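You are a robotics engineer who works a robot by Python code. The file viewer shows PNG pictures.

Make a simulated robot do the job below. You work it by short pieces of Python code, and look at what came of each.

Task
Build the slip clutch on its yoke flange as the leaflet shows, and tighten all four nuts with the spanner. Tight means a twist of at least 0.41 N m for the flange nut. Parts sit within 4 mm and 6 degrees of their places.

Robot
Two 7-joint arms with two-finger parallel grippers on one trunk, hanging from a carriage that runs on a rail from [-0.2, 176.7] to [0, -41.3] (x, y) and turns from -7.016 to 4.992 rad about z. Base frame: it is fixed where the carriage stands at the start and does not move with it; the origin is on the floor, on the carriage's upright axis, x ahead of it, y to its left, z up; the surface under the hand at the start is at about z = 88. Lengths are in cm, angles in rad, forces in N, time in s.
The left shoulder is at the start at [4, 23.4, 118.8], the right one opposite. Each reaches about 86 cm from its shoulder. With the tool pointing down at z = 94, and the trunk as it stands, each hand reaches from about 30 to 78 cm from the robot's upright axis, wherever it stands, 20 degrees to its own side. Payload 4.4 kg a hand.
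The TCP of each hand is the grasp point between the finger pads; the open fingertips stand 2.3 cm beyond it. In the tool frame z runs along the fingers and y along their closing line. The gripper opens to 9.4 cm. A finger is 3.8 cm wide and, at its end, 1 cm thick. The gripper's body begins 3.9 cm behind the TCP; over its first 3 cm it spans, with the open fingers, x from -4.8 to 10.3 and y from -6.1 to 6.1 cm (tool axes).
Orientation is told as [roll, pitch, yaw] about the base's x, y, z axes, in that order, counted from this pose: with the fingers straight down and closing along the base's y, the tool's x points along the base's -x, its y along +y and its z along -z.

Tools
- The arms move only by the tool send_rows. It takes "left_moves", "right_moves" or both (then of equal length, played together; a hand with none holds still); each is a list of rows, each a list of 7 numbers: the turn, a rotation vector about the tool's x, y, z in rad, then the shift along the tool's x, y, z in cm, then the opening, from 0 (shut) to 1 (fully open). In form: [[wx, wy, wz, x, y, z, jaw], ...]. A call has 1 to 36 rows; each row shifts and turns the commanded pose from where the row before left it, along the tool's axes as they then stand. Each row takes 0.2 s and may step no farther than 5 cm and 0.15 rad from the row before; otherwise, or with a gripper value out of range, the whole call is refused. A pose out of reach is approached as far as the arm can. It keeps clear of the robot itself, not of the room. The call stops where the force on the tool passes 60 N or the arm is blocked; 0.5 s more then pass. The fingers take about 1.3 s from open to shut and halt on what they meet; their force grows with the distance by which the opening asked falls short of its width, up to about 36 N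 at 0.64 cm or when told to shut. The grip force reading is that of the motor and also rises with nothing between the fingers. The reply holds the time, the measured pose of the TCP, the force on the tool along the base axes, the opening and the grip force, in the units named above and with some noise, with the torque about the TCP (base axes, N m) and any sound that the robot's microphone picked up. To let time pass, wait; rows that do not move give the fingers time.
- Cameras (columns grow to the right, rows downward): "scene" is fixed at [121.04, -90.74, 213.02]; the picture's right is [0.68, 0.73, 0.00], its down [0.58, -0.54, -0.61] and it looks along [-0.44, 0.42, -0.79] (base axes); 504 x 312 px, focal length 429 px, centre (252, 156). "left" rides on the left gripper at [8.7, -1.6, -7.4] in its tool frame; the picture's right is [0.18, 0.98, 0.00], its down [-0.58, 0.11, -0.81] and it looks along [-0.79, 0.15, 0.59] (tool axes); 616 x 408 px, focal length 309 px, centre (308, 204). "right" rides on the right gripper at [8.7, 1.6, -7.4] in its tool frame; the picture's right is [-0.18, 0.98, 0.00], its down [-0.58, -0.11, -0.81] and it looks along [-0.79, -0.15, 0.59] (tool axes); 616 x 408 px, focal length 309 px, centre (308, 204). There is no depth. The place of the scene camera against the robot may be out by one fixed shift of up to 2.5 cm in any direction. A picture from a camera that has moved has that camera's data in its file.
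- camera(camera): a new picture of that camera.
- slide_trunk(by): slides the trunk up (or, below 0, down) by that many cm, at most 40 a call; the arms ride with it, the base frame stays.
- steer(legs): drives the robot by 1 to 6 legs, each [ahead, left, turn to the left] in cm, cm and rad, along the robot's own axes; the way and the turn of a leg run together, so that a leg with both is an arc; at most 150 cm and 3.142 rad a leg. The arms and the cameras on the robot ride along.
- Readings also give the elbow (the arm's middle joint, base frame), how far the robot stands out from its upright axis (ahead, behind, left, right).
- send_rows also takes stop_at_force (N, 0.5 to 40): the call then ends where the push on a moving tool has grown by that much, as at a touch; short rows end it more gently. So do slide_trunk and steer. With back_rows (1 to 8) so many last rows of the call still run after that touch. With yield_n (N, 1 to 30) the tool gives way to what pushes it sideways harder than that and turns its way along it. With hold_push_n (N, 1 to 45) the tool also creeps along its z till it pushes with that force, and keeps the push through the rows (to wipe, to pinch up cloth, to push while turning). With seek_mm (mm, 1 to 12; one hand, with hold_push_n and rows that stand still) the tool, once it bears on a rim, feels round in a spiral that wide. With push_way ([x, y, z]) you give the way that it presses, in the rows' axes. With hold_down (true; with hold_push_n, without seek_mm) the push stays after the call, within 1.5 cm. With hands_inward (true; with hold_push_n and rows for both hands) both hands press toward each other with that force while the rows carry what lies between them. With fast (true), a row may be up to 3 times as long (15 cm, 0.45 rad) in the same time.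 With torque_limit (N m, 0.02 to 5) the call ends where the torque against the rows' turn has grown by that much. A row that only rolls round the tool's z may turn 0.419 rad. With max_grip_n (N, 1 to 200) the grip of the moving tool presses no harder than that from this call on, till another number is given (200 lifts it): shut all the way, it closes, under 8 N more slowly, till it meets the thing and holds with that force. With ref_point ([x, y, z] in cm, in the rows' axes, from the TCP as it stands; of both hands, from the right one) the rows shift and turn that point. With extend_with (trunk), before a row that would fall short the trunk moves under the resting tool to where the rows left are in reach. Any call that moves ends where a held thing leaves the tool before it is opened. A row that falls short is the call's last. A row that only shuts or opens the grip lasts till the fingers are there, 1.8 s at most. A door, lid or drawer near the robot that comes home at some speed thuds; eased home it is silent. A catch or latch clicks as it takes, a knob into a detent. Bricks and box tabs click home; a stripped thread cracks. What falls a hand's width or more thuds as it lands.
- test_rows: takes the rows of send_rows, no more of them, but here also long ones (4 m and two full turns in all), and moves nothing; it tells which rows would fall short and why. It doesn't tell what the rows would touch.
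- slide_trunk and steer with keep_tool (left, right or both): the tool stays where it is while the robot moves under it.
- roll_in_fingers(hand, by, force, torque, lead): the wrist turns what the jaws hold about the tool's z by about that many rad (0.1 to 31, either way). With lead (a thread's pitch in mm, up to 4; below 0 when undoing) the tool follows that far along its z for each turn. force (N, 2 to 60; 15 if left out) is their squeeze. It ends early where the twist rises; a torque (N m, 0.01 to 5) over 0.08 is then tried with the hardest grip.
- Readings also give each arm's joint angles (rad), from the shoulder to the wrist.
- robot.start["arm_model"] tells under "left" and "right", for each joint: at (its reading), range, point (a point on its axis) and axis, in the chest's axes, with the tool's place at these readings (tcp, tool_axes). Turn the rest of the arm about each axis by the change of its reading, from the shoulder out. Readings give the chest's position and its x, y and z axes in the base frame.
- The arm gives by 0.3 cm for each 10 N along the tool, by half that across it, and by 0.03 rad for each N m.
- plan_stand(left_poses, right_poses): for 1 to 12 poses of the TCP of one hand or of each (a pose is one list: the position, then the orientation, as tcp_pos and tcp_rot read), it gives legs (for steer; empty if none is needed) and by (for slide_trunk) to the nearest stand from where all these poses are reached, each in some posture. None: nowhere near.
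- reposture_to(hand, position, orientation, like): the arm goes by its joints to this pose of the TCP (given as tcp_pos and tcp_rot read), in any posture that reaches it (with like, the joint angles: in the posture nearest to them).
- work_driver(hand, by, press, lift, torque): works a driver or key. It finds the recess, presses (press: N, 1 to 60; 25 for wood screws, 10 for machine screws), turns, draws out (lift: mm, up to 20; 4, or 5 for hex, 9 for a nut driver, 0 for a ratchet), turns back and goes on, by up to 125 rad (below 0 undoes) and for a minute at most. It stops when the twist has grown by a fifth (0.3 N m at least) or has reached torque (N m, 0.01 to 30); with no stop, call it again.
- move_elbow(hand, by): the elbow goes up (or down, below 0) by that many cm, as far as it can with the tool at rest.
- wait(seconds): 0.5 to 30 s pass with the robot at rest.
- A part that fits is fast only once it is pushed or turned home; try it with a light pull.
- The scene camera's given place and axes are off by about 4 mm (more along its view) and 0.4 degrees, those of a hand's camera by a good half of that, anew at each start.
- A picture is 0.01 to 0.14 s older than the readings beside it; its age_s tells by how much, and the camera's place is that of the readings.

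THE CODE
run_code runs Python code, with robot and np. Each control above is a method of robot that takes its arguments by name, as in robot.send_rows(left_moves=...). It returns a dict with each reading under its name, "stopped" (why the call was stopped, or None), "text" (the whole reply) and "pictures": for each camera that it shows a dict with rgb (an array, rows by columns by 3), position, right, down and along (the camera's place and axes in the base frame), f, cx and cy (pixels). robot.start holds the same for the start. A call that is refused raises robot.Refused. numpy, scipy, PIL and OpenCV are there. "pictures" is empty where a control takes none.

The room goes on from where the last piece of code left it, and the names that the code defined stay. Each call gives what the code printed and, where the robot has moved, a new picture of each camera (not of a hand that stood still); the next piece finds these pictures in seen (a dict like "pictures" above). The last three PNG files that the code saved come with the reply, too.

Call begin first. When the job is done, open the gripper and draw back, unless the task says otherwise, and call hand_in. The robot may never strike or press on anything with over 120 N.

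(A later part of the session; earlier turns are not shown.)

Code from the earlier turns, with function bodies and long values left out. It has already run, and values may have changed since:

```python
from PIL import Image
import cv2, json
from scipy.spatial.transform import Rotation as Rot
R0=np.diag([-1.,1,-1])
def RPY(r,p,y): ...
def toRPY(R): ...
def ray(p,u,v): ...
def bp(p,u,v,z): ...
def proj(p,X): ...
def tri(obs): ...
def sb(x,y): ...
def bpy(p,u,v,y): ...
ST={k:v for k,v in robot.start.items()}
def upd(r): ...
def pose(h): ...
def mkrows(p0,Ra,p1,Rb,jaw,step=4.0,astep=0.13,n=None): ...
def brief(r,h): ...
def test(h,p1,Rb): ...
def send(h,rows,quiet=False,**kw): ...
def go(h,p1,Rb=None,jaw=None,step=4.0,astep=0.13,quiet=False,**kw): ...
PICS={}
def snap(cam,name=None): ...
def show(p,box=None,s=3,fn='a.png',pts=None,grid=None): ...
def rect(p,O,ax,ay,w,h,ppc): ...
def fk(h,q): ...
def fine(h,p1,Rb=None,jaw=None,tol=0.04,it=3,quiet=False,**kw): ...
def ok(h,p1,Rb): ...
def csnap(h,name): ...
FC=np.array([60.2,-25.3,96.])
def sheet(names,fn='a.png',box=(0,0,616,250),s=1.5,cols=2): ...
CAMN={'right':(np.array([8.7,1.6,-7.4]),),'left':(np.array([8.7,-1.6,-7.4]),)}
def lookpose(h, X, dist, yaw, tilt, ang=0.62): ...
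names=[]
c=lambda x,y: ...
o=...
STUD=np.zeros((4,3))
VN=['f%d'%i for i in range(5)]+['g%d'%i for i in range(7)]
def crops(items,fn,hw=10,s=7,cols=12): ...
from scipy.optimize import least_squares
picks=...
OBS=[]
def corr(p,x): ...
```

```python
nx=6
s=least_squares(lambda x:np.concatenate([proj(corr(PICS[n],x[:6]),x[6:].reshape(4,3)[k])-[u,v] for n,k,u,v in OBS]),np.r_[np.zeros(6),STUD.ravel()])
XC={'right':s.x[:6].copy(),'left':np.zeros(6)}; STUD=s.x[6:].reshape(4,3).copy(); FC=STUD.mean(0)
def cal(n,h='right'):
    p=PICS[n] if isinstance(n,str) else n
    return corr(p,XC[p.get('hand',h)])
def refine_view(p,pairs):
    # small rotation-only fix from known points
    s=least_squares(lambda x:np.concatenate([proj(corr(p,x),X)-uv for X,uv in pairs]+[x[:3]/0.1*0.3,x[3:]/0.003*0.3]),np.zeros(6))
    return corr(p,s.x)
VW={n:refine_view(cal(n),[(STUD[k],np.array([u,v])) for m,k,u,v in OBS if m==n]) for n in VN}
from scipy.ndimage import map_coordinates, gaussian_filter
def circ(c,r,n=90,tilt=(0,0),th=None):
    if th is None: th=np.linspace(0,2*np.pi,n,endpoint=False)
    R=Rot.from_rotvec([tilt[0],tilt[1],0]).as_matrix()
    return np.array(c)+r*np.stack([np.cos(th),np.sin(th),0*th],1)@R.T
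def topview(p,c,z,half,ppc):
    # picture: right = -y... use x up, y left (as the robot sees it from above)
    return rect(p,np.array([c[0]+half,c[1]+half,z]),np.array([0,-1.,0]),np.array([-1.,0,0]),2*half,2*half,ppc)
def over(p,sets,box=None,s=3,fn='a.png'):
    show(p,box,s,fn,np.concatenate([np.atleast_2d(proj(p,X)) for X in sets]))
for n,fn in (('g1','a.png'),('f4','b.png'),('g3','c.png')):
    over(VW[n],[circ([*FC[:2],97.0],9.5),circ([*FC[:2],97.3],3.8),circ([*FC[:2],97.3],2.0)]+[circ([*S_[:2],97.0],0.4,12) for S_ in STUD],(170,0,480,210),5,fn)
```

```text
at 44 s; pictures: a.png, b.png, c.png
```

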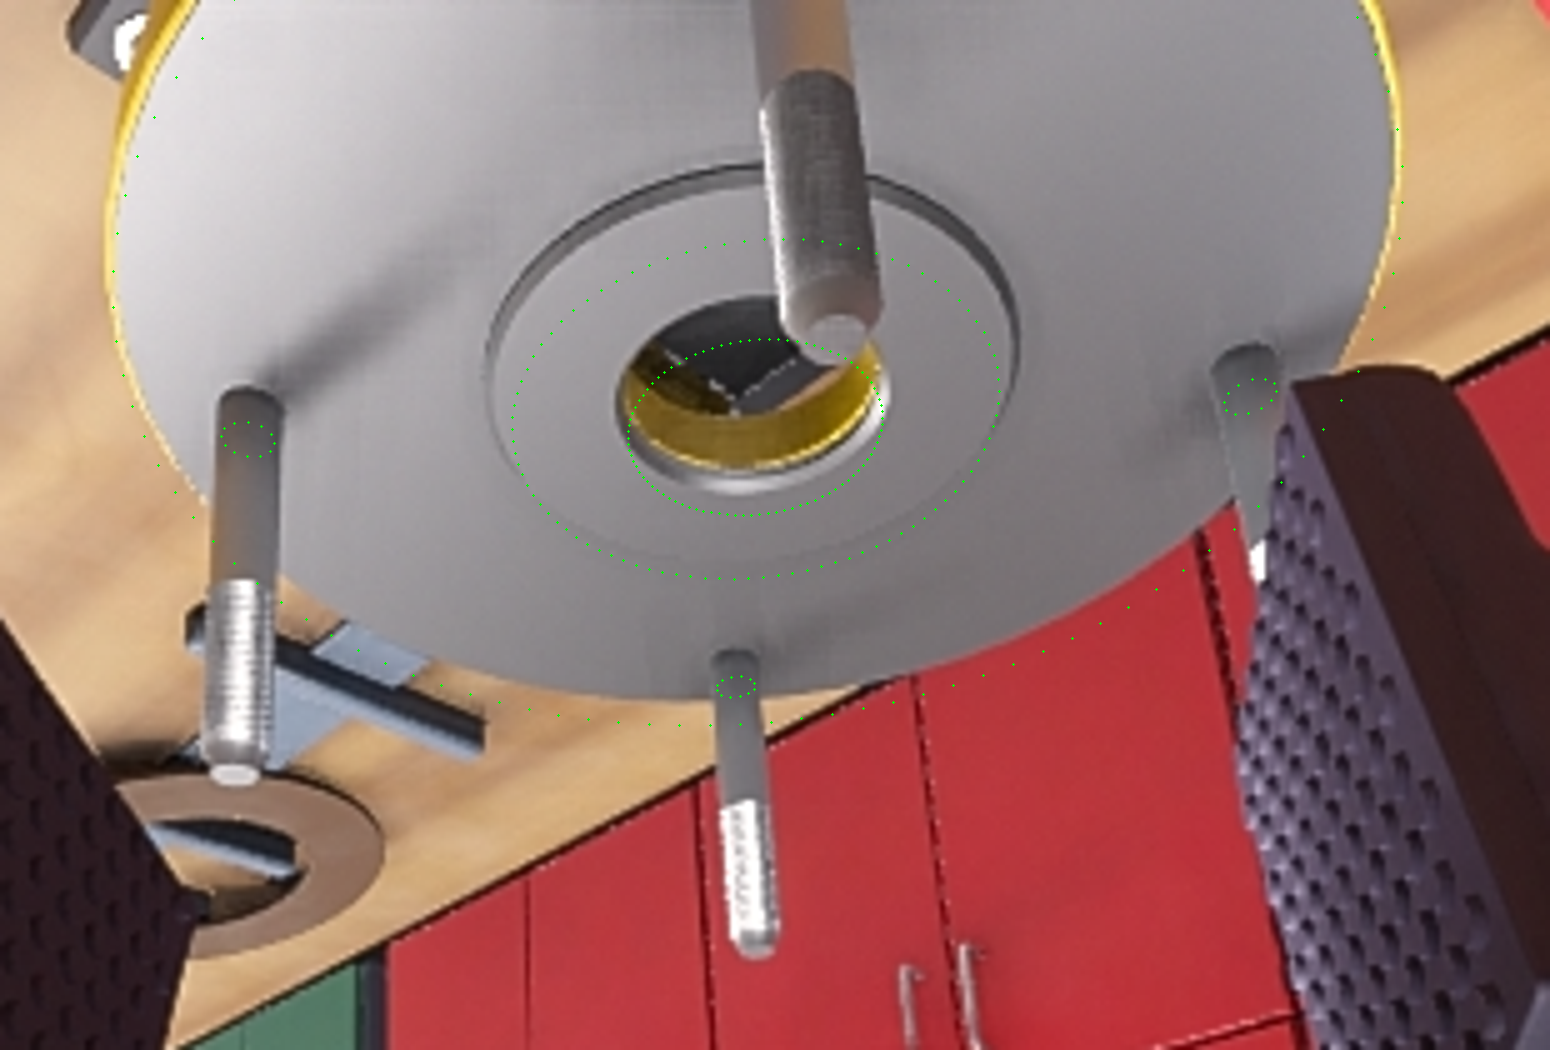

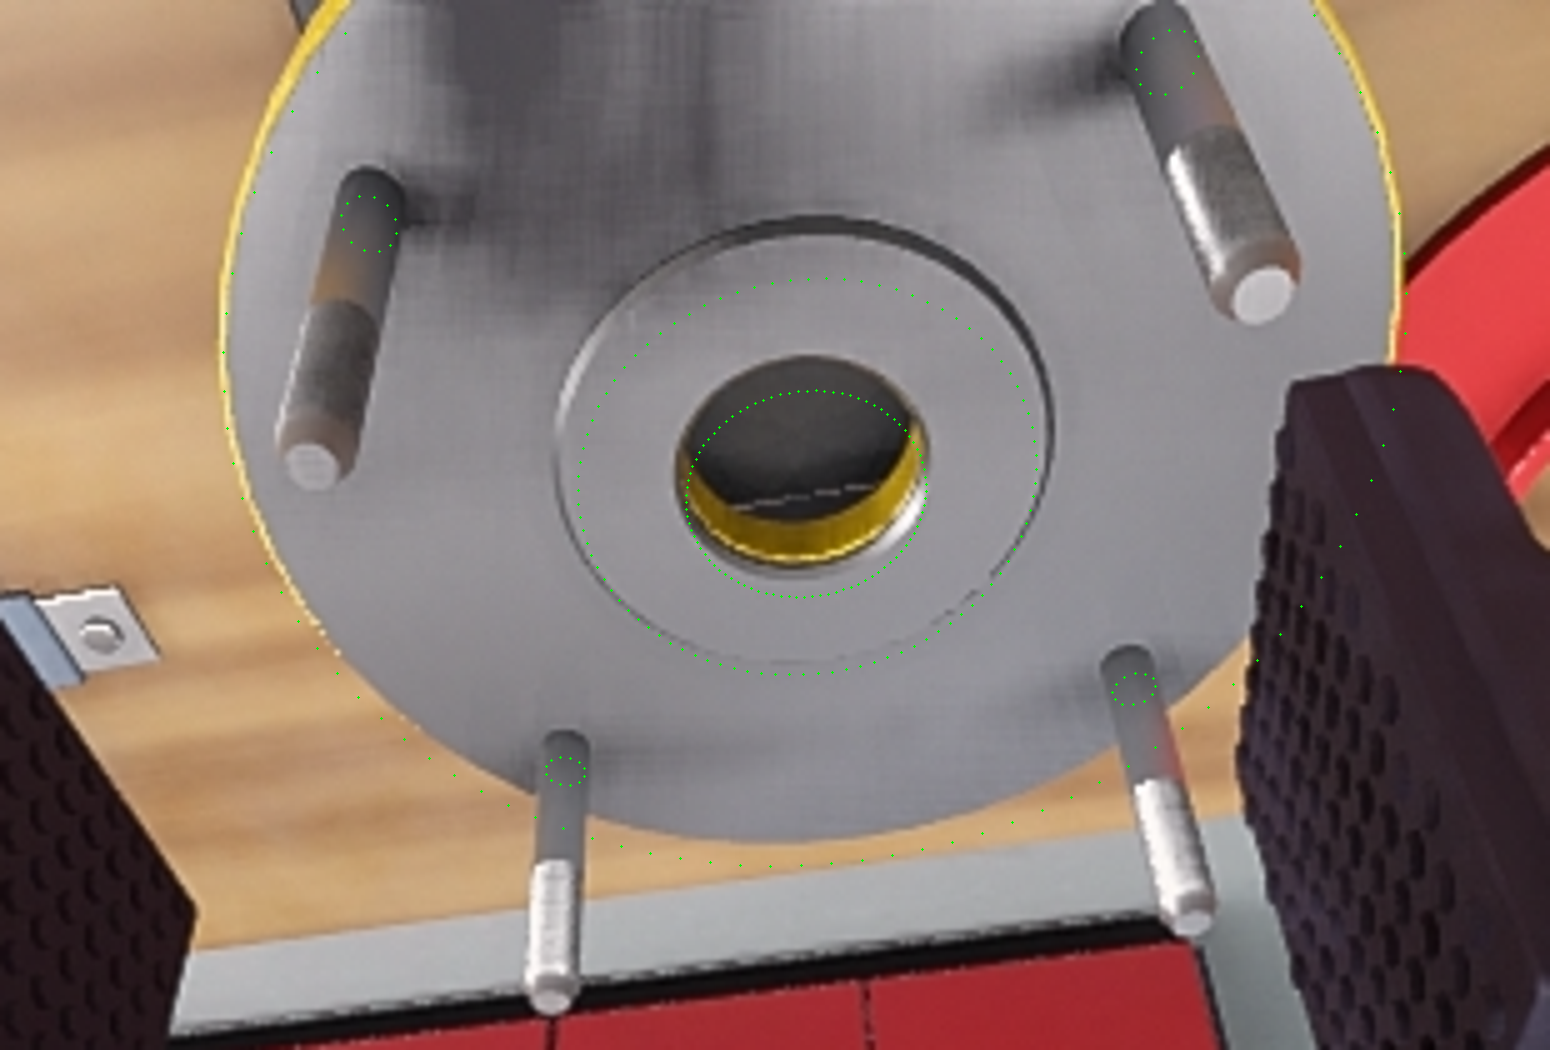

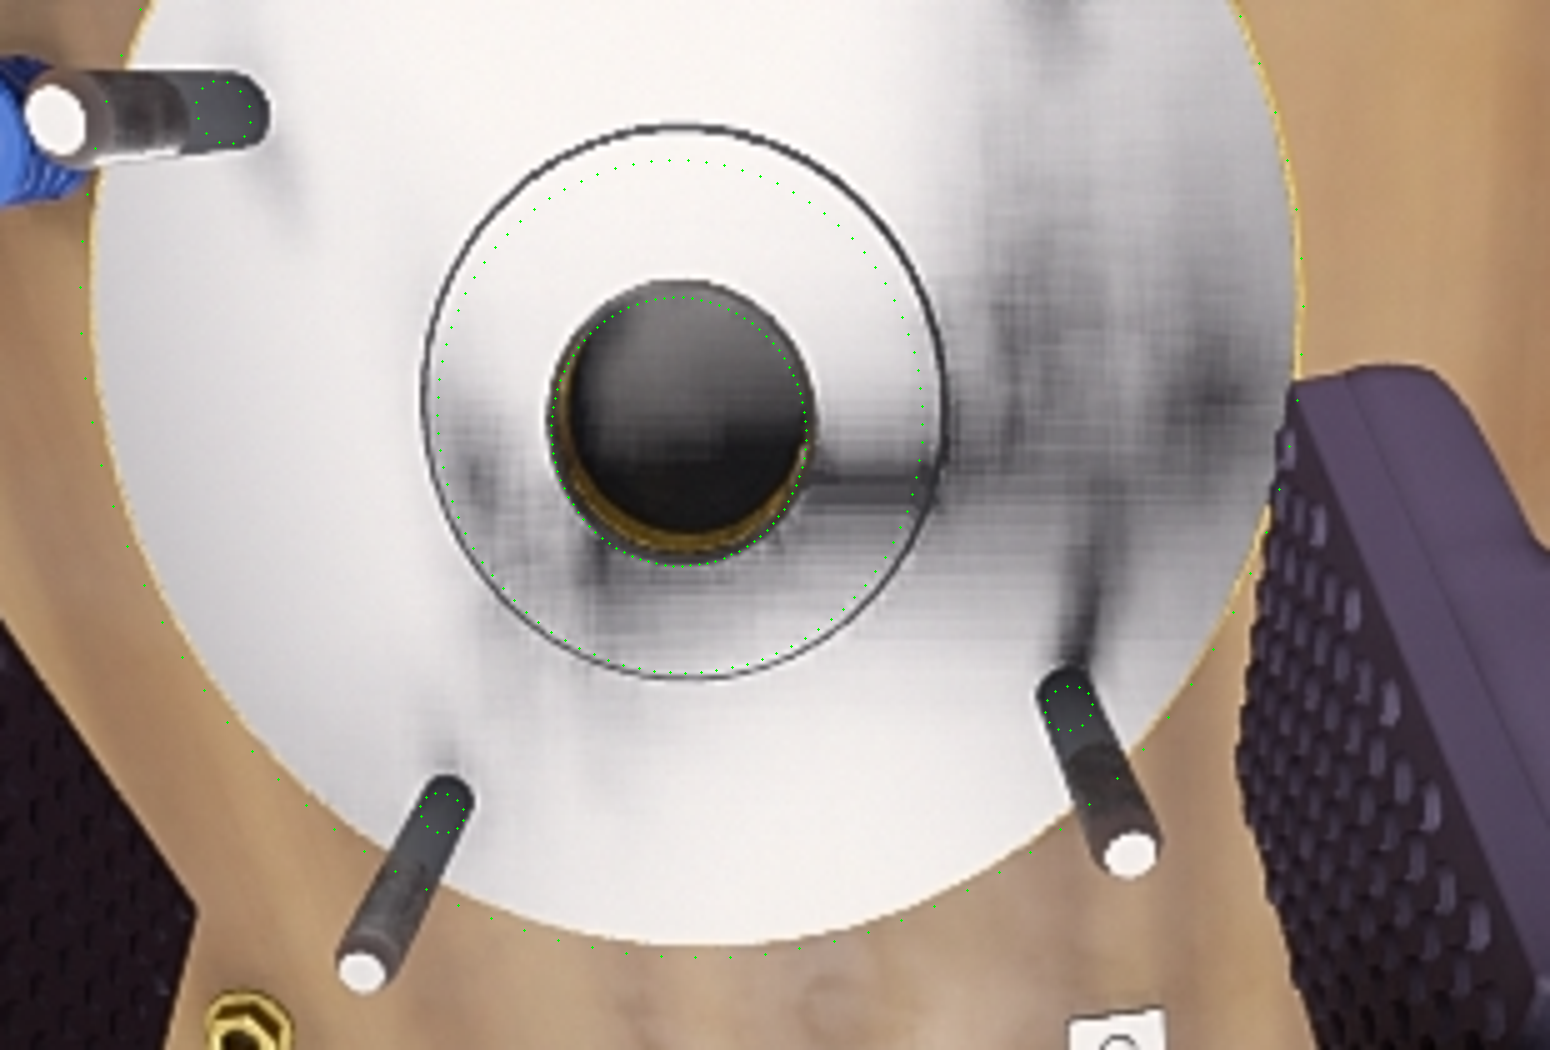

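```python
GM=np.zeros((408,616),np.uint8)
for poly in ([(55,270),(82,232),(105,172),(126,155),(145,120),(170,117),(213,180),(197,248),(430,226),(414,150),(424,72),(460,70),(480,108),(495,110),(535,182),(565,215),(565,250),(616,408),(0,408)],):
    cv2.fillPoly(GM,[np.array(poly,np.int32)],1)
def edges(p,X,w=3.0,mask=None,thr=4,closed=True,sig=0.6):
    uv=proj(p,X); t=np.gradient(uv,axis=0)
    if closed: t=np.roll(uv,-1,0)-np.roll(uv,1,0)
    t/=np.linalg.norm(t,axis=1)[:,None]; nrm=np.stack([t[:,1],-t[:,0]],1)
    ds=np.arange(-w,w+.01,0.25)
    im=gaussian_filter(p['rgb'].astype(float),(sig,sig,0))
    pts=uv[:,None]+ds[None,:,None]*nrm[:,None]
    prof=np.stack([map_coordinates(im[...,c],[pts[...,1],pts[...,0]],order=3,mode='nearest') for c in range(3)],-1)
    g=np.linalg.norm(np.gradient(prof,axis=1),axis=2)*4
    j=g.argmax(1); H,W=im.shape[:2]
    good=(j>0)&(j<len(ds)-1)&(g.max(1)>thr)&(uv[:,0]>3)&(uv[:,0]<W-4)&(uv[:,1]>3)&(uv[:,1]<H-4)
    if mask is not None:
        good&=mask[np.clip(uv[:,1].astype(int),0,H-1),np.clip(uv[:,0].astype(int),0,W-1)]==0
    return uv+ds[j][:,None]*nrm,nrm,good
def fitcirc(views,c,r,tilt=(0,0),free='xyzr',ws=(5,3,2),mask=GM,n=120,sel=None,verbose=True):
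    x=np.array([*c,r,*tilt],float); idx=[i for i,ch in enumerate('xyzrab') if ch in free]
    th=np.linspace(0,2*np.pi,n,endpoint=False)
    for w in ws:
        E=[]
        for p in views:
            X=circ(x[:3],x[3],n,x[4:])
            e,nr,g=edges(p,X,w,mask)
            if sel is not None:
                d=p['position'][:2]-x[:2]; cs=(np.cos(th)*d[0]+np.sin(th)*d[1]-x[3])/np.linalg.norm(d)
                g&=(cs<0) if sel=='far' else (cs>0)
            E.append((e,nr,g))
        def res(y):
            z=x.copy();z[idx]=y;X=circ(z[:3],z[3],n,z[4:])
            return np.concatenate([(((proj(p,X)-e)*nr).sum(1))[g] for p,(e,nr,g) in zip(views,E)])
        s=least_squares(res,x[idx],loss='cauchy',f_scale=0.5); x[idx]=s.x
    if verbose: print('c',x[:3],'r %.3f'%x[3],'tilt',x[4:],'n',len(s.fun),'med %.2f'%np.median(abs(s.fun)))
    return x
V=[VW[n] for n in VN]
fl=fitcirc(V,[*FC[:2],96.3],9.5,sel='far')
ho=fitcirc(V,[*FC[:2],96.6],2.15,free='xyzrab')
bo=fitcirc(V,[*FC[:2],96.6],4.15,ws=(3,2))
over(VW['g1'],[circ(fl[:3],fl[3]),circ(ho[:3],ho[3]),circ(bo[:3],bo[3])]+[circ([*S_[:2],fl[2]],0.5,12) for S_ in STUD]+[circ([*S_[:2],100.0],0.5,12) for S_ in STUD]+[circ([*S_[:2],102.55],0.5,12) for S_ in STUD],(170,0,480,210),5,'a.png')
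# survey of rings and spanner
names=[]
for i,(X,dist,yaw,tilt) in enumerate([([62,-60,88],36,-2.4,0.25),([61,-60,88],30,-1.57,0.2),([56,-60,88],33,-3.1,0.3)]):
    t,R=lookpose('right',X,dist,yaw,tilt); print(t); ok('right',t,R)
```

```text
c [ 59.926 -24.447  96.302] r 9.626 tilt [0. 0.] n 904 med 0.25
c [ 59.933 -24.44   96.664] r 2.165 tilt [0.004 0.003] n 1303 med 0.23
c [ 59.938 -24.441  96.627] r 4.099 tilt [0. 0.] n 1314 med 0.32
[ 67.348 -56.335 112.241]
[ 61.488 -54.823 106.412]
[ 60.282 -60.523 109.684]
at 44 s; pictures: scene, a.png
```

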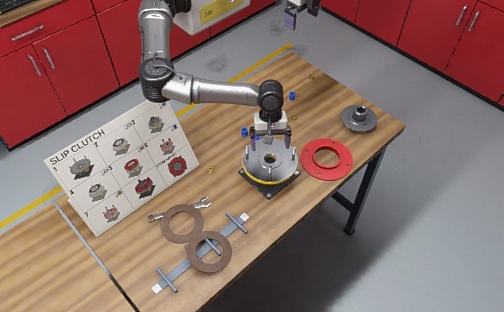

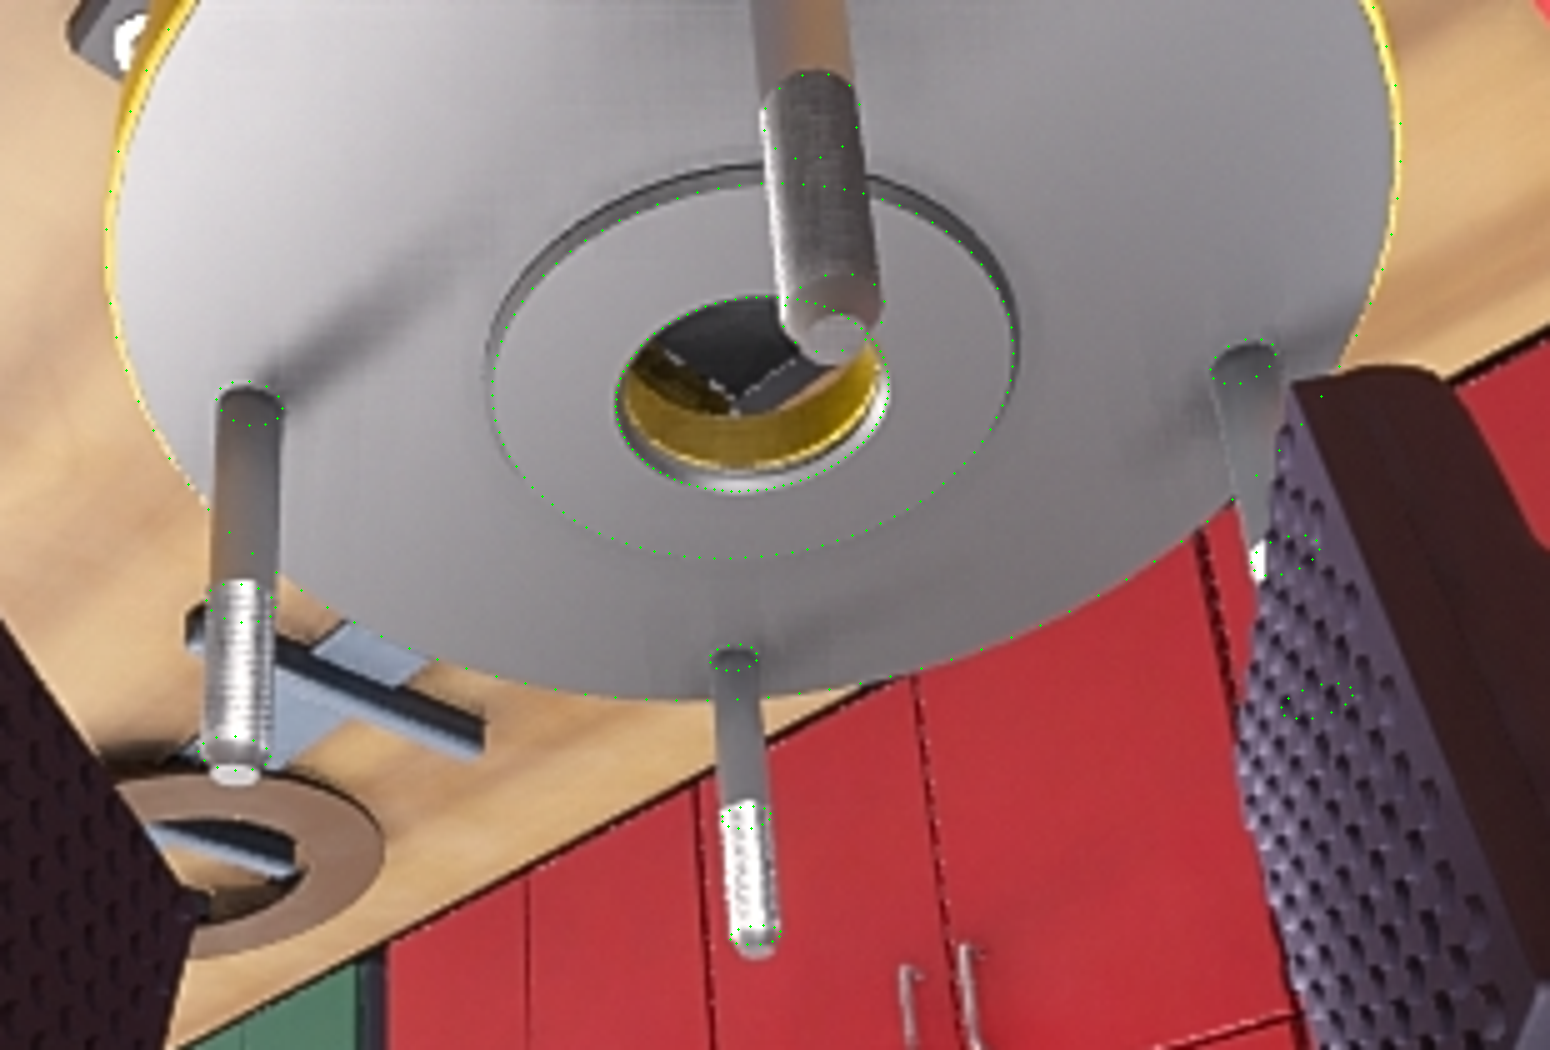

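```python
def toolcam(p):
    q=dict(p);R=p['R'];q['position']=R.T@(p['position']-p['tcp'])
    for k in('right','down','along'): q[k]=R.T@p[k]
    return q
TC={'right':toolcam(cal('f2'))}
print(TC['right']['position'])
def gridimg(a,x0,y0,ppc,step=1):
    a=a.copy();H,W=a.shape[:2]
    for k in np.arange(np.ceil(x0/step)*step,x0+W/ppc,step):
        u=int(round((k-x0)*ppc)); a[::4,min(u,W-1)]=(0,255,0); cv2.putText(a,'%g'%round(k,2),(u+2,12),0,0.4,(255,255,0),1)
    for k in np.arange(np.ceil(y0/step)*step,y0+H/ppc,step):
        v=int(round((k-y0)*ppc)); a[min(v,H-1),::4]=(0,255,0); cv2.putText(a,'%g'%round(k,2),(2,v+12),0,0.4,(255,255,0),1)
    return a
q=toolcam(cal('g6'))
a=rect(q,np.array([1.9,-8,-5.]),np.array([0,1.,0]),np.array([0,0,1.]),16,9,100)
a=(255*(a/255.)**0.6).astype(np.uint8)
Image.fromarray(gridimg(a,-8,-5,100)).save('a.png')
```

```text
[ 8.573  1.839 -7.484]
at 44 s; pictures: a.png
```

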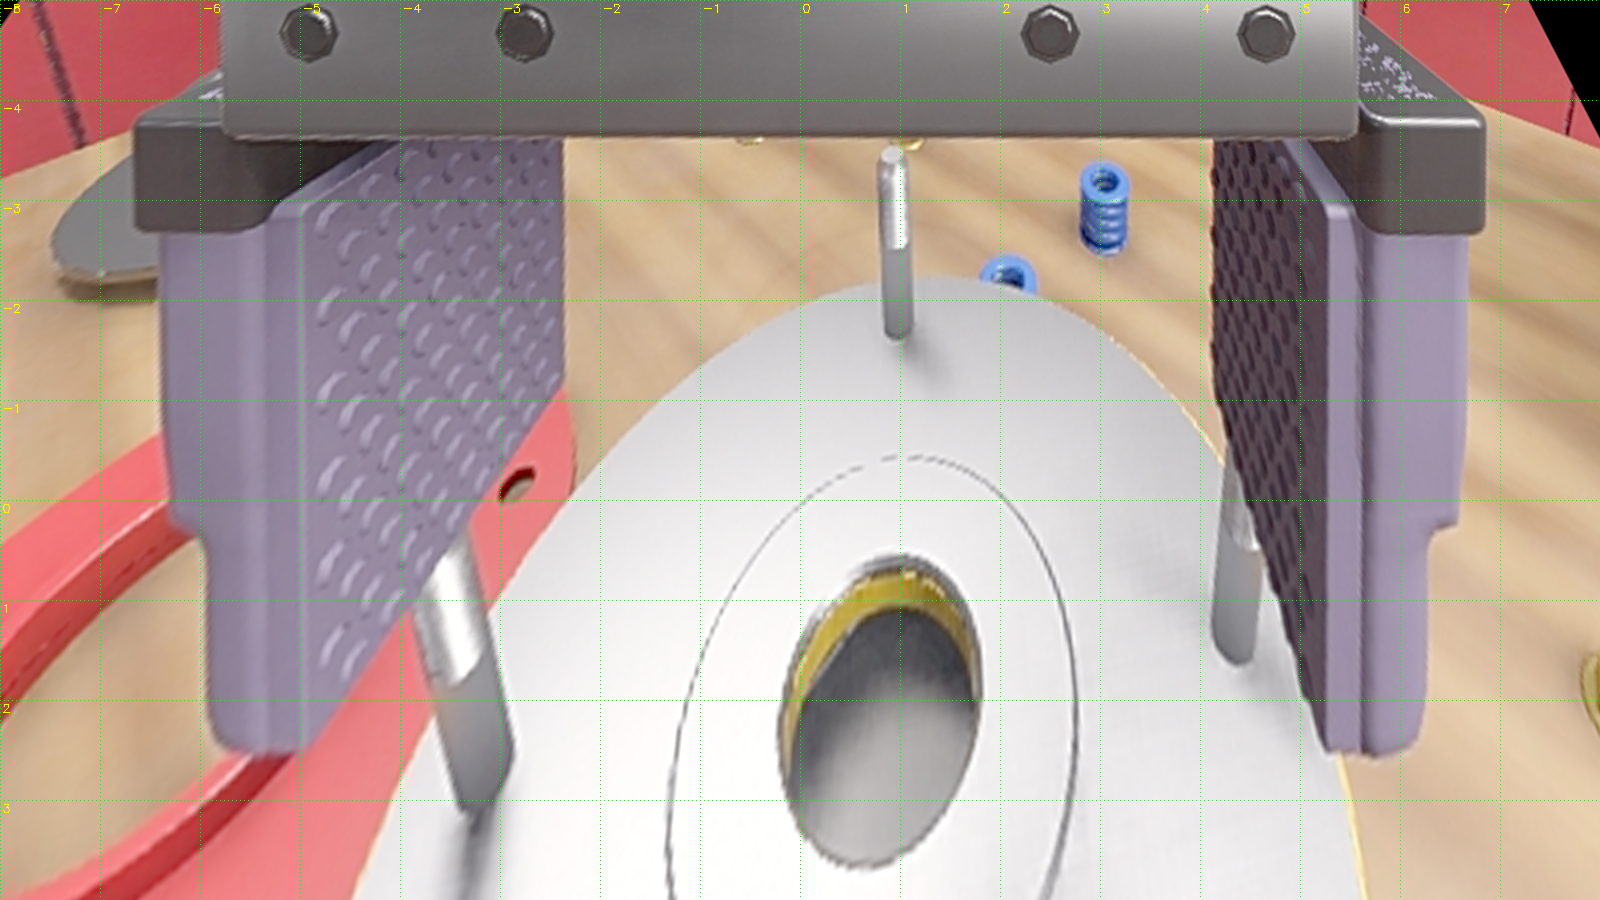

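```python
r=go('right',[55,-30,122],RPY(0,0,-2.0))
t=[35,-36,130]
if ok('right',t,RPY(0,0,-1.0)): r=go('right',t,RPY(0,0,-1.0)); print(r['right_elbow'],r['right_joint angles'])
r=upd(robot.steer(legs=[[0,-33,0]])); print(r['stopped'],r['robot x, y, heading'])
r=upd(robot.steer(legs=[[0,0,-0.8]])); print(r['text'])
```

```text
right t 47.4 pos [55.04, -29.91, 122.12] rot [0.002, 0.0, -1.999] F [-0.3, -0.4, -0.4] T [-0.02, 0.0, 0.04] w 9.4 g 0.1 STOP: None
right t 49.5 pos [34.81, -36.07, 130.02] rot [0.001, -0.001, -1.004] F [0.0, -0.9, -0.3] T [0.03, -0.01, -0.01] w 9.4 g 0.1 STOP: None
[15.54, -59.26, 133.37] [1.894, 1.321, -1.351, 2.203, -1.171, 1.943, -1.169]
None [0.32, -33.33, 0.002]
time_s: 54.3
left_tcp_pos: [33.66, -62.94, 132.59]
left_tcp_rot: [0.002, 0.002, -0.798]
left_wrist_force: [-0.1, -0.5, -0.9]
left_torque: [0.0, -0.03, -0.01]
left_width: 9.4
left_gripper_force: 0.0
left_joint angles: [1.691, 0.312, -1.136, 1.754, 1.787, -2.009, 1.515]
left_elbow: [50.84, -39.29, 134.57]
right_tcp_pos: [-1.5, -83.24, 130.01]
right_tcp_rot: [-0.001, 0.001, -1.803]
right_wrist_force: [0.6, 0.2, 0.5]
right_torque: [0.0, -0.02, -0.04]
right_width: 9.4
right_gripper_force: 0.2
right_joint angles: [1.892, 1.319, -1.351, 2.203, -1.171, 1.943, -1.166]
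right_elbow: [-31.35, -85.39, 133.05]
trunk travel left (down, up): [-42.4, 34.6]
robot x, y, heading: [0.01, -33.16, -0.791]
stands out: [49.8, 9.4, 39.3, 66.3]
chest position: [-0.06, -33.39, 128.67]
chest axes: [[0.6992, -0.7149, -0.0002], [0.7149, 0.6992, -0.0004], [0.0004, 0.0002, 1.0]]
at 54 s; pictures: scene, right, left
```

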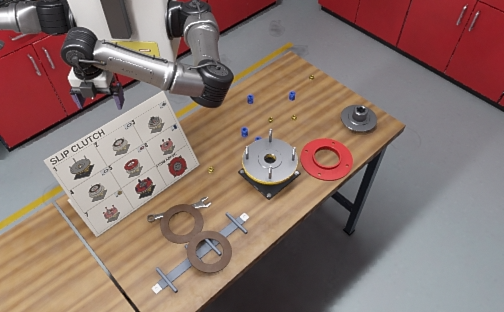

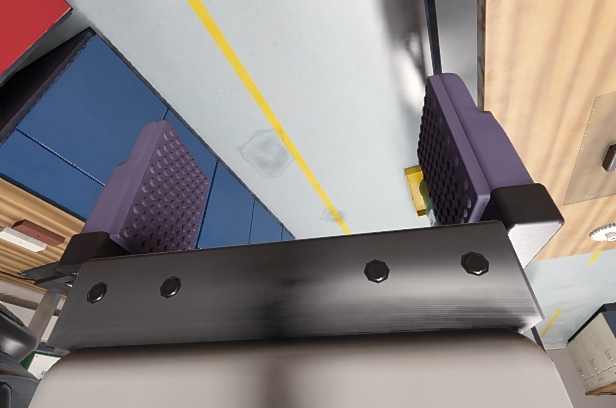

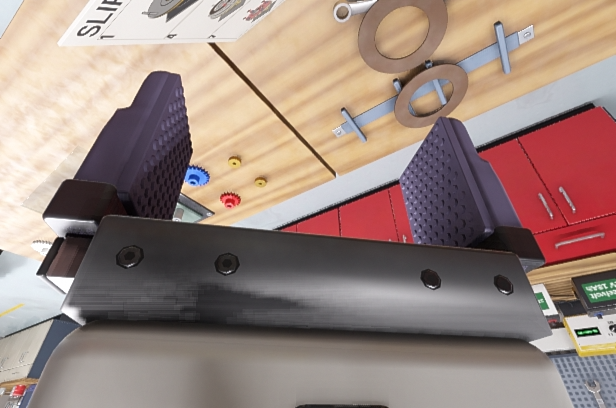

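```python
r=go('left',[52,-45,128],RPY(0,0,-0.8)); print(r['left_joint angles'],r['left_elbow'])
FC=np.array([59.93,-24.44,96.33])
names=[]
for i,(dist,yaw,tilt) in enumerate([(30,0.3,0.3),(27,-0.4,-0.2),(36,-1.0,0.1),(25,-1.6,0.35),(27,-2.3,-0.1),(32,-3.0,0.25),(25,-3.7,0.1),(28,-4.3,0.0)]):
    t,R=lookpose('left',FC+[0,0,3],dist,yaw,tilt)
    if t[2]>107 and ok('left',t,R):
        r=go('left',t,R); upd(robot.wait(seconds=0.5)); print(ST['left_joint angles'],ST['left_elbow'])
        csnap('left','h%d'%i); names.append('h%d'%i)
sheet(names); HN=names
```

```text
left t 56.2 pos [52.09, -45.21, 127.98] rot [-0.002, 0.0, -0.798] F [-0.4, -0.2, 0.0] T [0.0, -0.01, -0.01] w 9.4 g 0.0 STOP: None
[1.822, 1.014, -1.433, 1.969, 1.838, -1.838, 1.0] [56.2, -13.95, 134.51]
left t 58.5 pos [56.86, -25.78, 118.17] rot [-0.003, 0.301, 0.304] F [0.4, -0.2, -0.3] T [-0.02, -0.05, 0.04] w 9.4 g 0.0 STOP: None
[1.639, 1.6, -1.491, 2.035, 1.936, -1.705, 1.578] [47.83, 5.5, 128.78]
left t 61.0 pos [50.81, -20.76, 112.25] rot [-0.002, -0.194, -0.406] F [-0.2, -0.7, 0.5] T [0.02, -0.02, 0.01] w 9.4 g 0.0 STOP: None
[1.585, 1.887, -1.581, 2.499, 1.408, -1.471, 1.014] [39.53, 11.97, 127.99]
left t 63.2 pos [53.6, -16.53, 122.32] rot [0.004, 0.097, -1.0] F [-0.3, -0.3, -0.3] T [0.03, 0.01, -0.01] w 9.4 g 0.0 STOP: None
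[1.616, 1.824, -1.283, 2.248, 1.792, -1.929, 0.255] [41.48, 10.83, 129.34]
left t 65.3 pos [59.9, -23.43, 113.56] rot [-0.004, 0.351, -1.609] F [0.5, -0.3, 0.5] T [-0.04, 0.02, 0.01] w 9.4 g 0.1 STOP: None
[1.422, 1.501, -1.417, 2.07, 1.484, -1.922, -0.253] [50.07, 2.18, 128.28]
left t 67.6 pos [65.14, -17.89, 113.12] rot [0.002, -0.103, -2.305] F [-0.5, 0.2, -0.6] T [0.03, 0.01, -0.01] w 9.4 g 0.0 STOP: None
[1.398, 1.716, -1.408, 1.869, 1.691, -1.531, -1.353] [45.02, 8.06, 129.97]
left t 69.7 pos [64.93, -23.24, 119.79] rot [-0.002, 0.252, -3.001] F [-0.1, 0.1, 0.3] T [-0.01, -0.03, 0.0] w 9.4 g 0.1 STOP: None
[1.443, 1.609, -1.246, 2.04, 1.415, -1.695, -1.801] [47.67, 5.38, 129.72]
left t 71.8 pos [63.84, -26.67, 112.72] rot [-0.006, 0.094, 2.581] F [0.0, -0.6, -0.9] T [-0.02, 0.02, 0.0] w 9.4 g 0.2 STOP: None
[1.319, 1.557, -1.314, 1.998, 1.504, -1.504, -2.461] [49.0, 3.99, 129.04]
left t 73.7 pos [63.17, -31.05, 114.88] rot [0.003, 0.009, 1.984] F [-0.2, 0.5, -0.8] T [0.0, 0.0, 0.01] w 9.4 g 0.0 STOP: None
[1.346, 1.414, -1.255, 1.93, 1.574, -1.66, -2.988] [51.9, -0.45, 127.68]
at 74 s; pictures: scene, left, a.png
```

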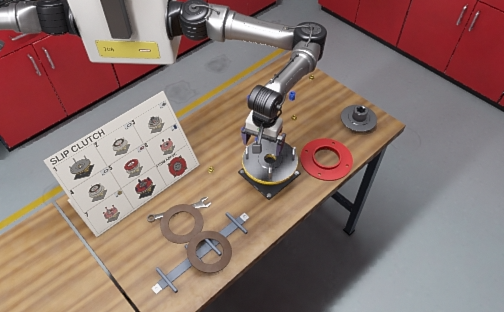

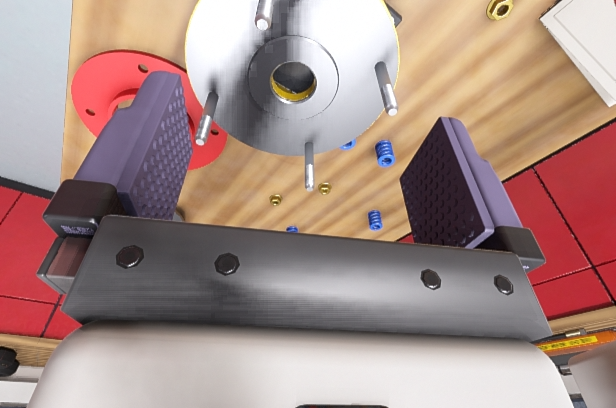

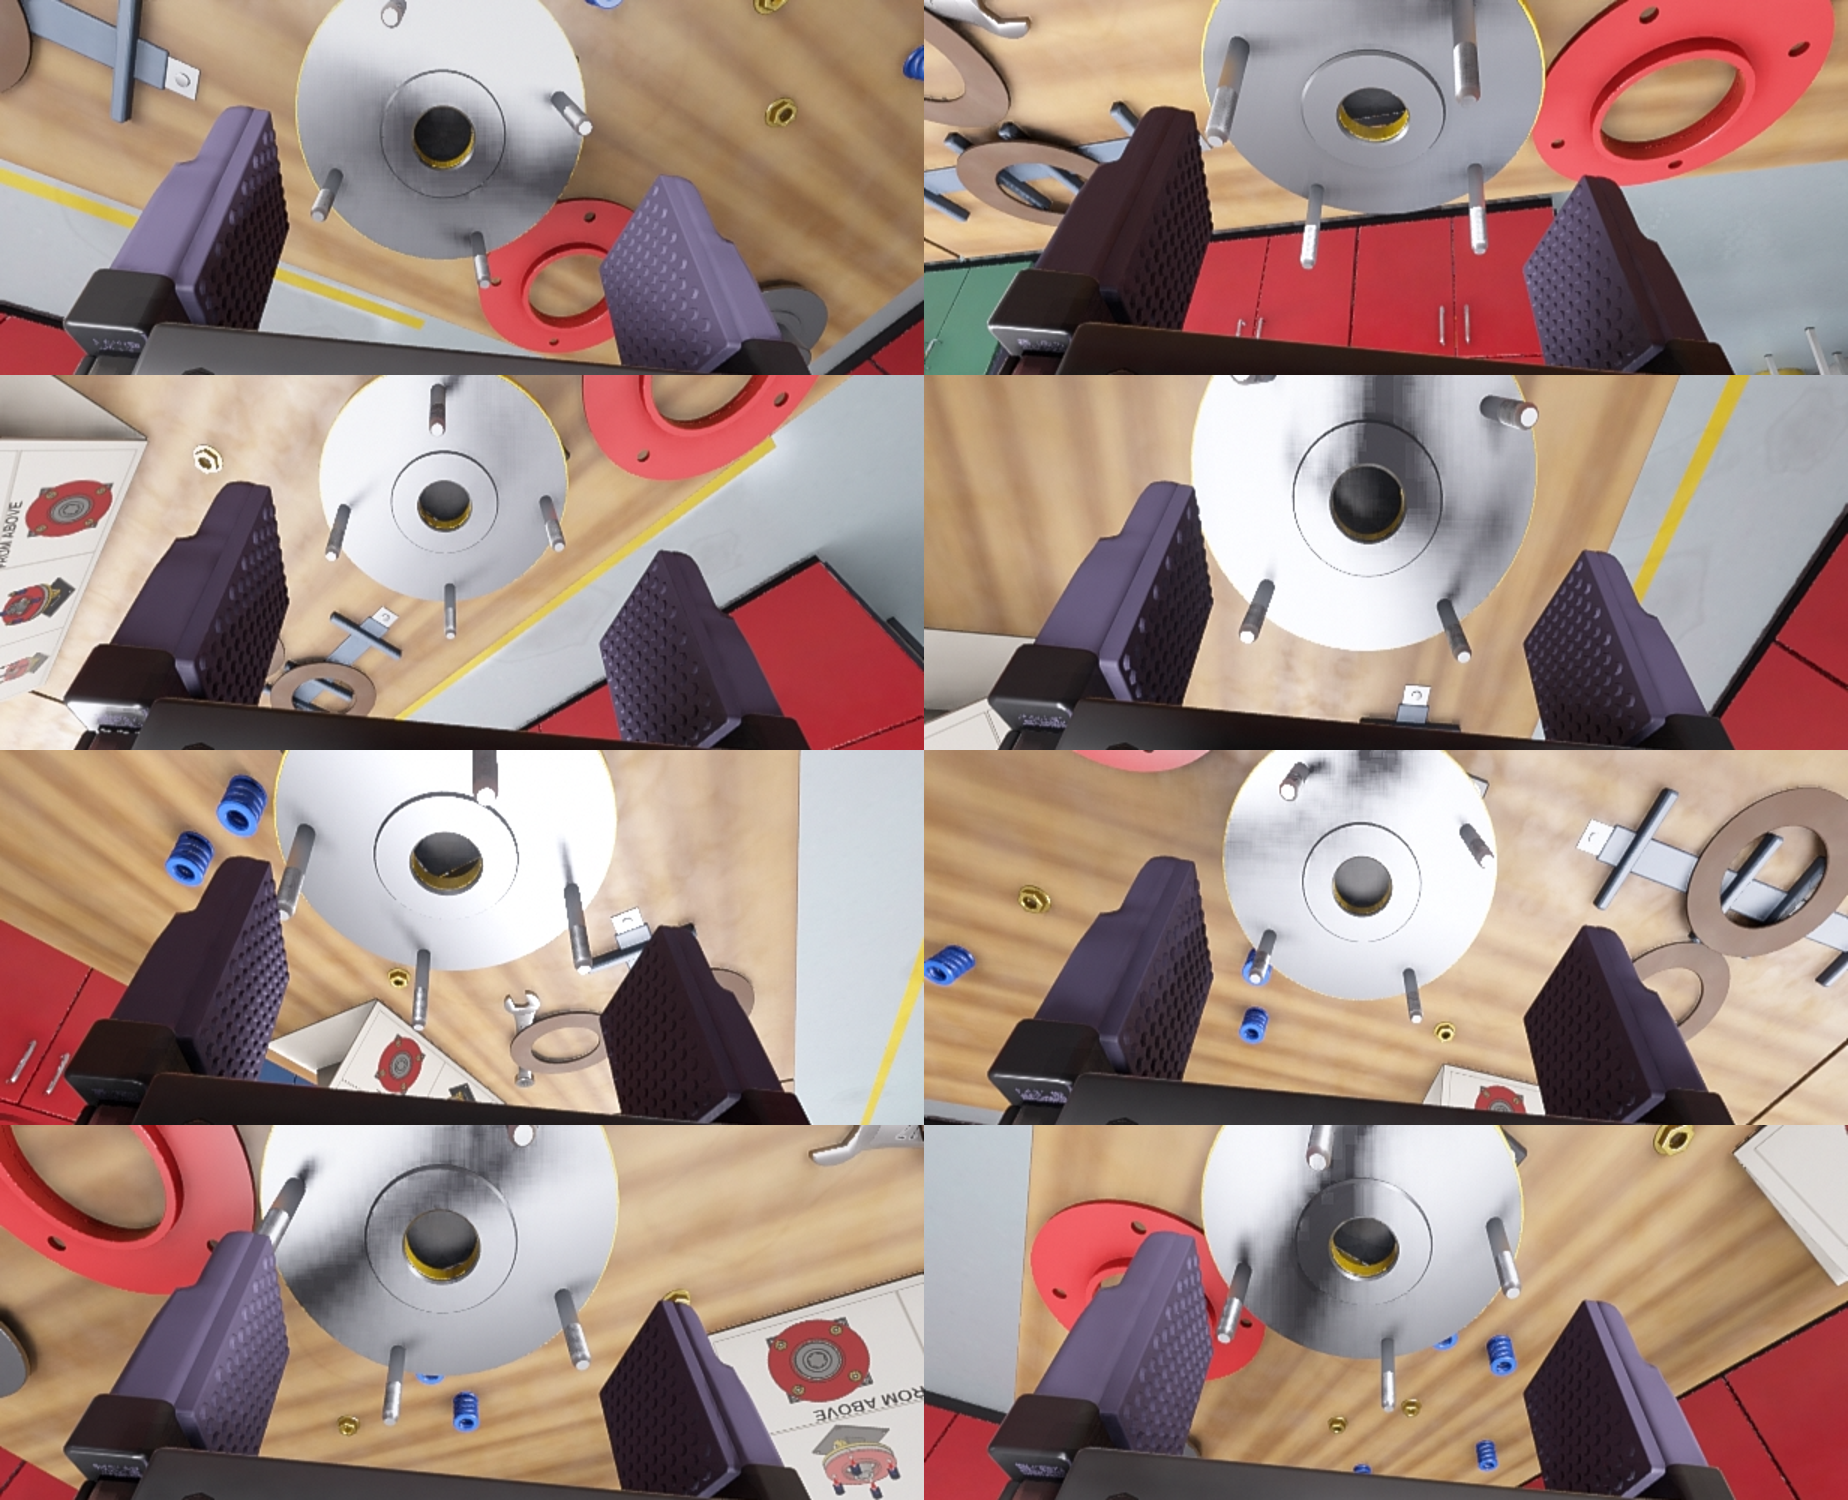

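```python
GMS={'right':GM,'left':GM[:,::-1].copy()}
GMS['left']=cv2.dilate(GMS['left'],np.ones((7,7),np.uint8))
rough={'h0':{0:(485,284),1:(585,128),2:(390,12),3:(318,215)},'h1':{0:(1480-924,248),1:(1467-924,95),2:(1216-924,140),3:(1308-924,264)},
'h2':{0:(559,545-375),1:(436,428-375),2:(331,555-375),3:(450,635-375)},'h3':{0:(1528-924,416-375),2:(1247-924,636-375),3:(1464-924,657-375)},
'h4':{0:(486,794-750),1:(285,914-750),2:(419,1026-750),3:(584,969-750)},'h5':{0:(1287-924,791-750),2:(1416-924,1018-750)},
'h6':{1:(390,1420-1125),2:(584,1364-1125),3:(523,1134-1125)},'h7':{0:(1224-924,1338-1125),1:(1388-924,1406-1125),2:(1514-924,1292-1125),3:(1318-924,1161-1125)}}
STUD=FC+np.array([[1,1,0],[-1,1,0],[-1,-1,0],[1,-1,0]])*5.625+[0,0,6.51]
OL=[(n,k,*c(x,y)) for n in rough for k,(x,y) in rough[n].items()]
s=least_squares(lambda x:np.concatenate([proj(corr(PICS[n],x[:6]),STUD[k]+x[6:9])-[u,v] for n,k,u,v in OL]),np.zeros(9))
print(s.x.round(4),s.fun.std())
XC['left']=s.x[:6].copy(); OFFL=s.x[6:9].copy()
def studlines(p,S_,z0,z1,r=0.5,n=14):
    d=p['position'][:2]-S_[:2];L=np.linalg.norm(d);d=d/L;nn=np.array([-d[1],d[0]])
    out=[]
    for sg in(1,-1):
        xy=S_[:2]+r*(d*r/L+sg*nn*np.sqrt(max(1-(r/L)**2,0)))
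        out.append(np.stack([np.full(n,xy[0]),np.full(n,xy[1]),np.linspace(z0,z1,n)],1))
    return out
def flmodel(p,circles=True,z0=96.6):
    M=[]
    if circles:
        d=p['position'][:2]-FC[:2];a=np.arctan2(d[1],d[0])
        M.append((circ([*FC[:2],96.30],9.626,th=a+np.linspace(1.5,2*np.pi-1.5,70)),False))
        M.append((circ([*FC[:2],96.664],2.165,60),True))
    for S_ in STUD:
        for l in studlines(p,S_,z0,102.4): M.append((l,False))
        M.append((circ(S_,0.34,20),True))
    return M
def track(p,modelf,mask=None,ws=(3,2,1.5),prior=(0.2,0.005),extra=None):
    x=np.zeros(6)
    for w in ws:
        q=corr(p,x);M=modelf(q);E=[edges(q,X,w,mask,closed=cl) for X,cl in M]
        X=np.concatenate([m[0] for m in M]);e,nr,g=[np.concatenate([a[i] for a in E]) for i in range(3)]
        X,e,nr=X[g],e[g],nr[g]
        s=least_squares(lambda y:np.r_[((proj(corr(p,y),X)-e)*nr).sum(1),y[:3]/prior[0]*0.5,y[3:]/prior[1]*0.5],x,loss='cauchy',f_scale=0.5);x=s.x
    return corr(p,x),x,np.median(abs(s.fun)),(X,e,nr)
ED={}
for n in HN:
    p=cal(n);p['position']=p['position']-OFFL
    q,x,m,ed=track(p,flmodel,GMS['left']);VW[n]=q;ED[n]=ed;print(n,x.round(4),'%.2f'%m,len(ed[0]))
s=least_squares(lambda x:np.concatenate([((proj(corr(PICS[n],x[:6]),ED[n][0]+x[6:9])-ED[n][1])*ED[n][2]).sum(1) for n in HN]),np.r_[XC['left'],OFFL],loss='soft_l1')
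print(s.x.round(4),np.median(abs(s.fun)));XC['left']=s.x[:6].copy();OFFL=s.x[6:9].copy()
TC['left']=toolcam(cal('h2'));print(TC['left']['position'])
over(VW['h4'],[m[0] for m in flmodel(VW['h4'])],(140,0,450,210),5,'a.png')
```

```text
[-0.054  0.547 -0.231  0.006  0.003  0.005  0.047  0.217 -0.13 ] 0.9182928792719641
h0 [ 0.049 -0.386 -0.199 -0.011 -0.003 -0.004] 0.25 276
h1 [ 0.071 -0.38  -0.082 -0.009 -0.002 -0.005] 0.22 255
h2 [ 0.052 -0.306 -0.252 -0.009  0.002 -0.002] 0.24 312
h3 [ 0.075 -0.265  0.066 -0.009  0.002  0.   ] 0.23 259
h4 [ 0.081 -0.314  0.105 -0.009 -0.    -0.003] 0.24 255
h5 [-0.119 -0.127 -0.126 -0.007  0.    -0.002] 0.24 301
h6 [ 0.021 -0.279  0.113 -0.01  -0.    -0.002] 0.25 234
h7 [ 0.093 -0.327 -0.015 -0.01   0.001 -0.003] 0.24 249
[ 0.027  0.497 -0.359  0.001  0.002  0.002  0.067  0.219  0.024] 0.6477818151104193
[ 8.626 -1.656 -7.992]
at 74 s; pictures: a.png
```

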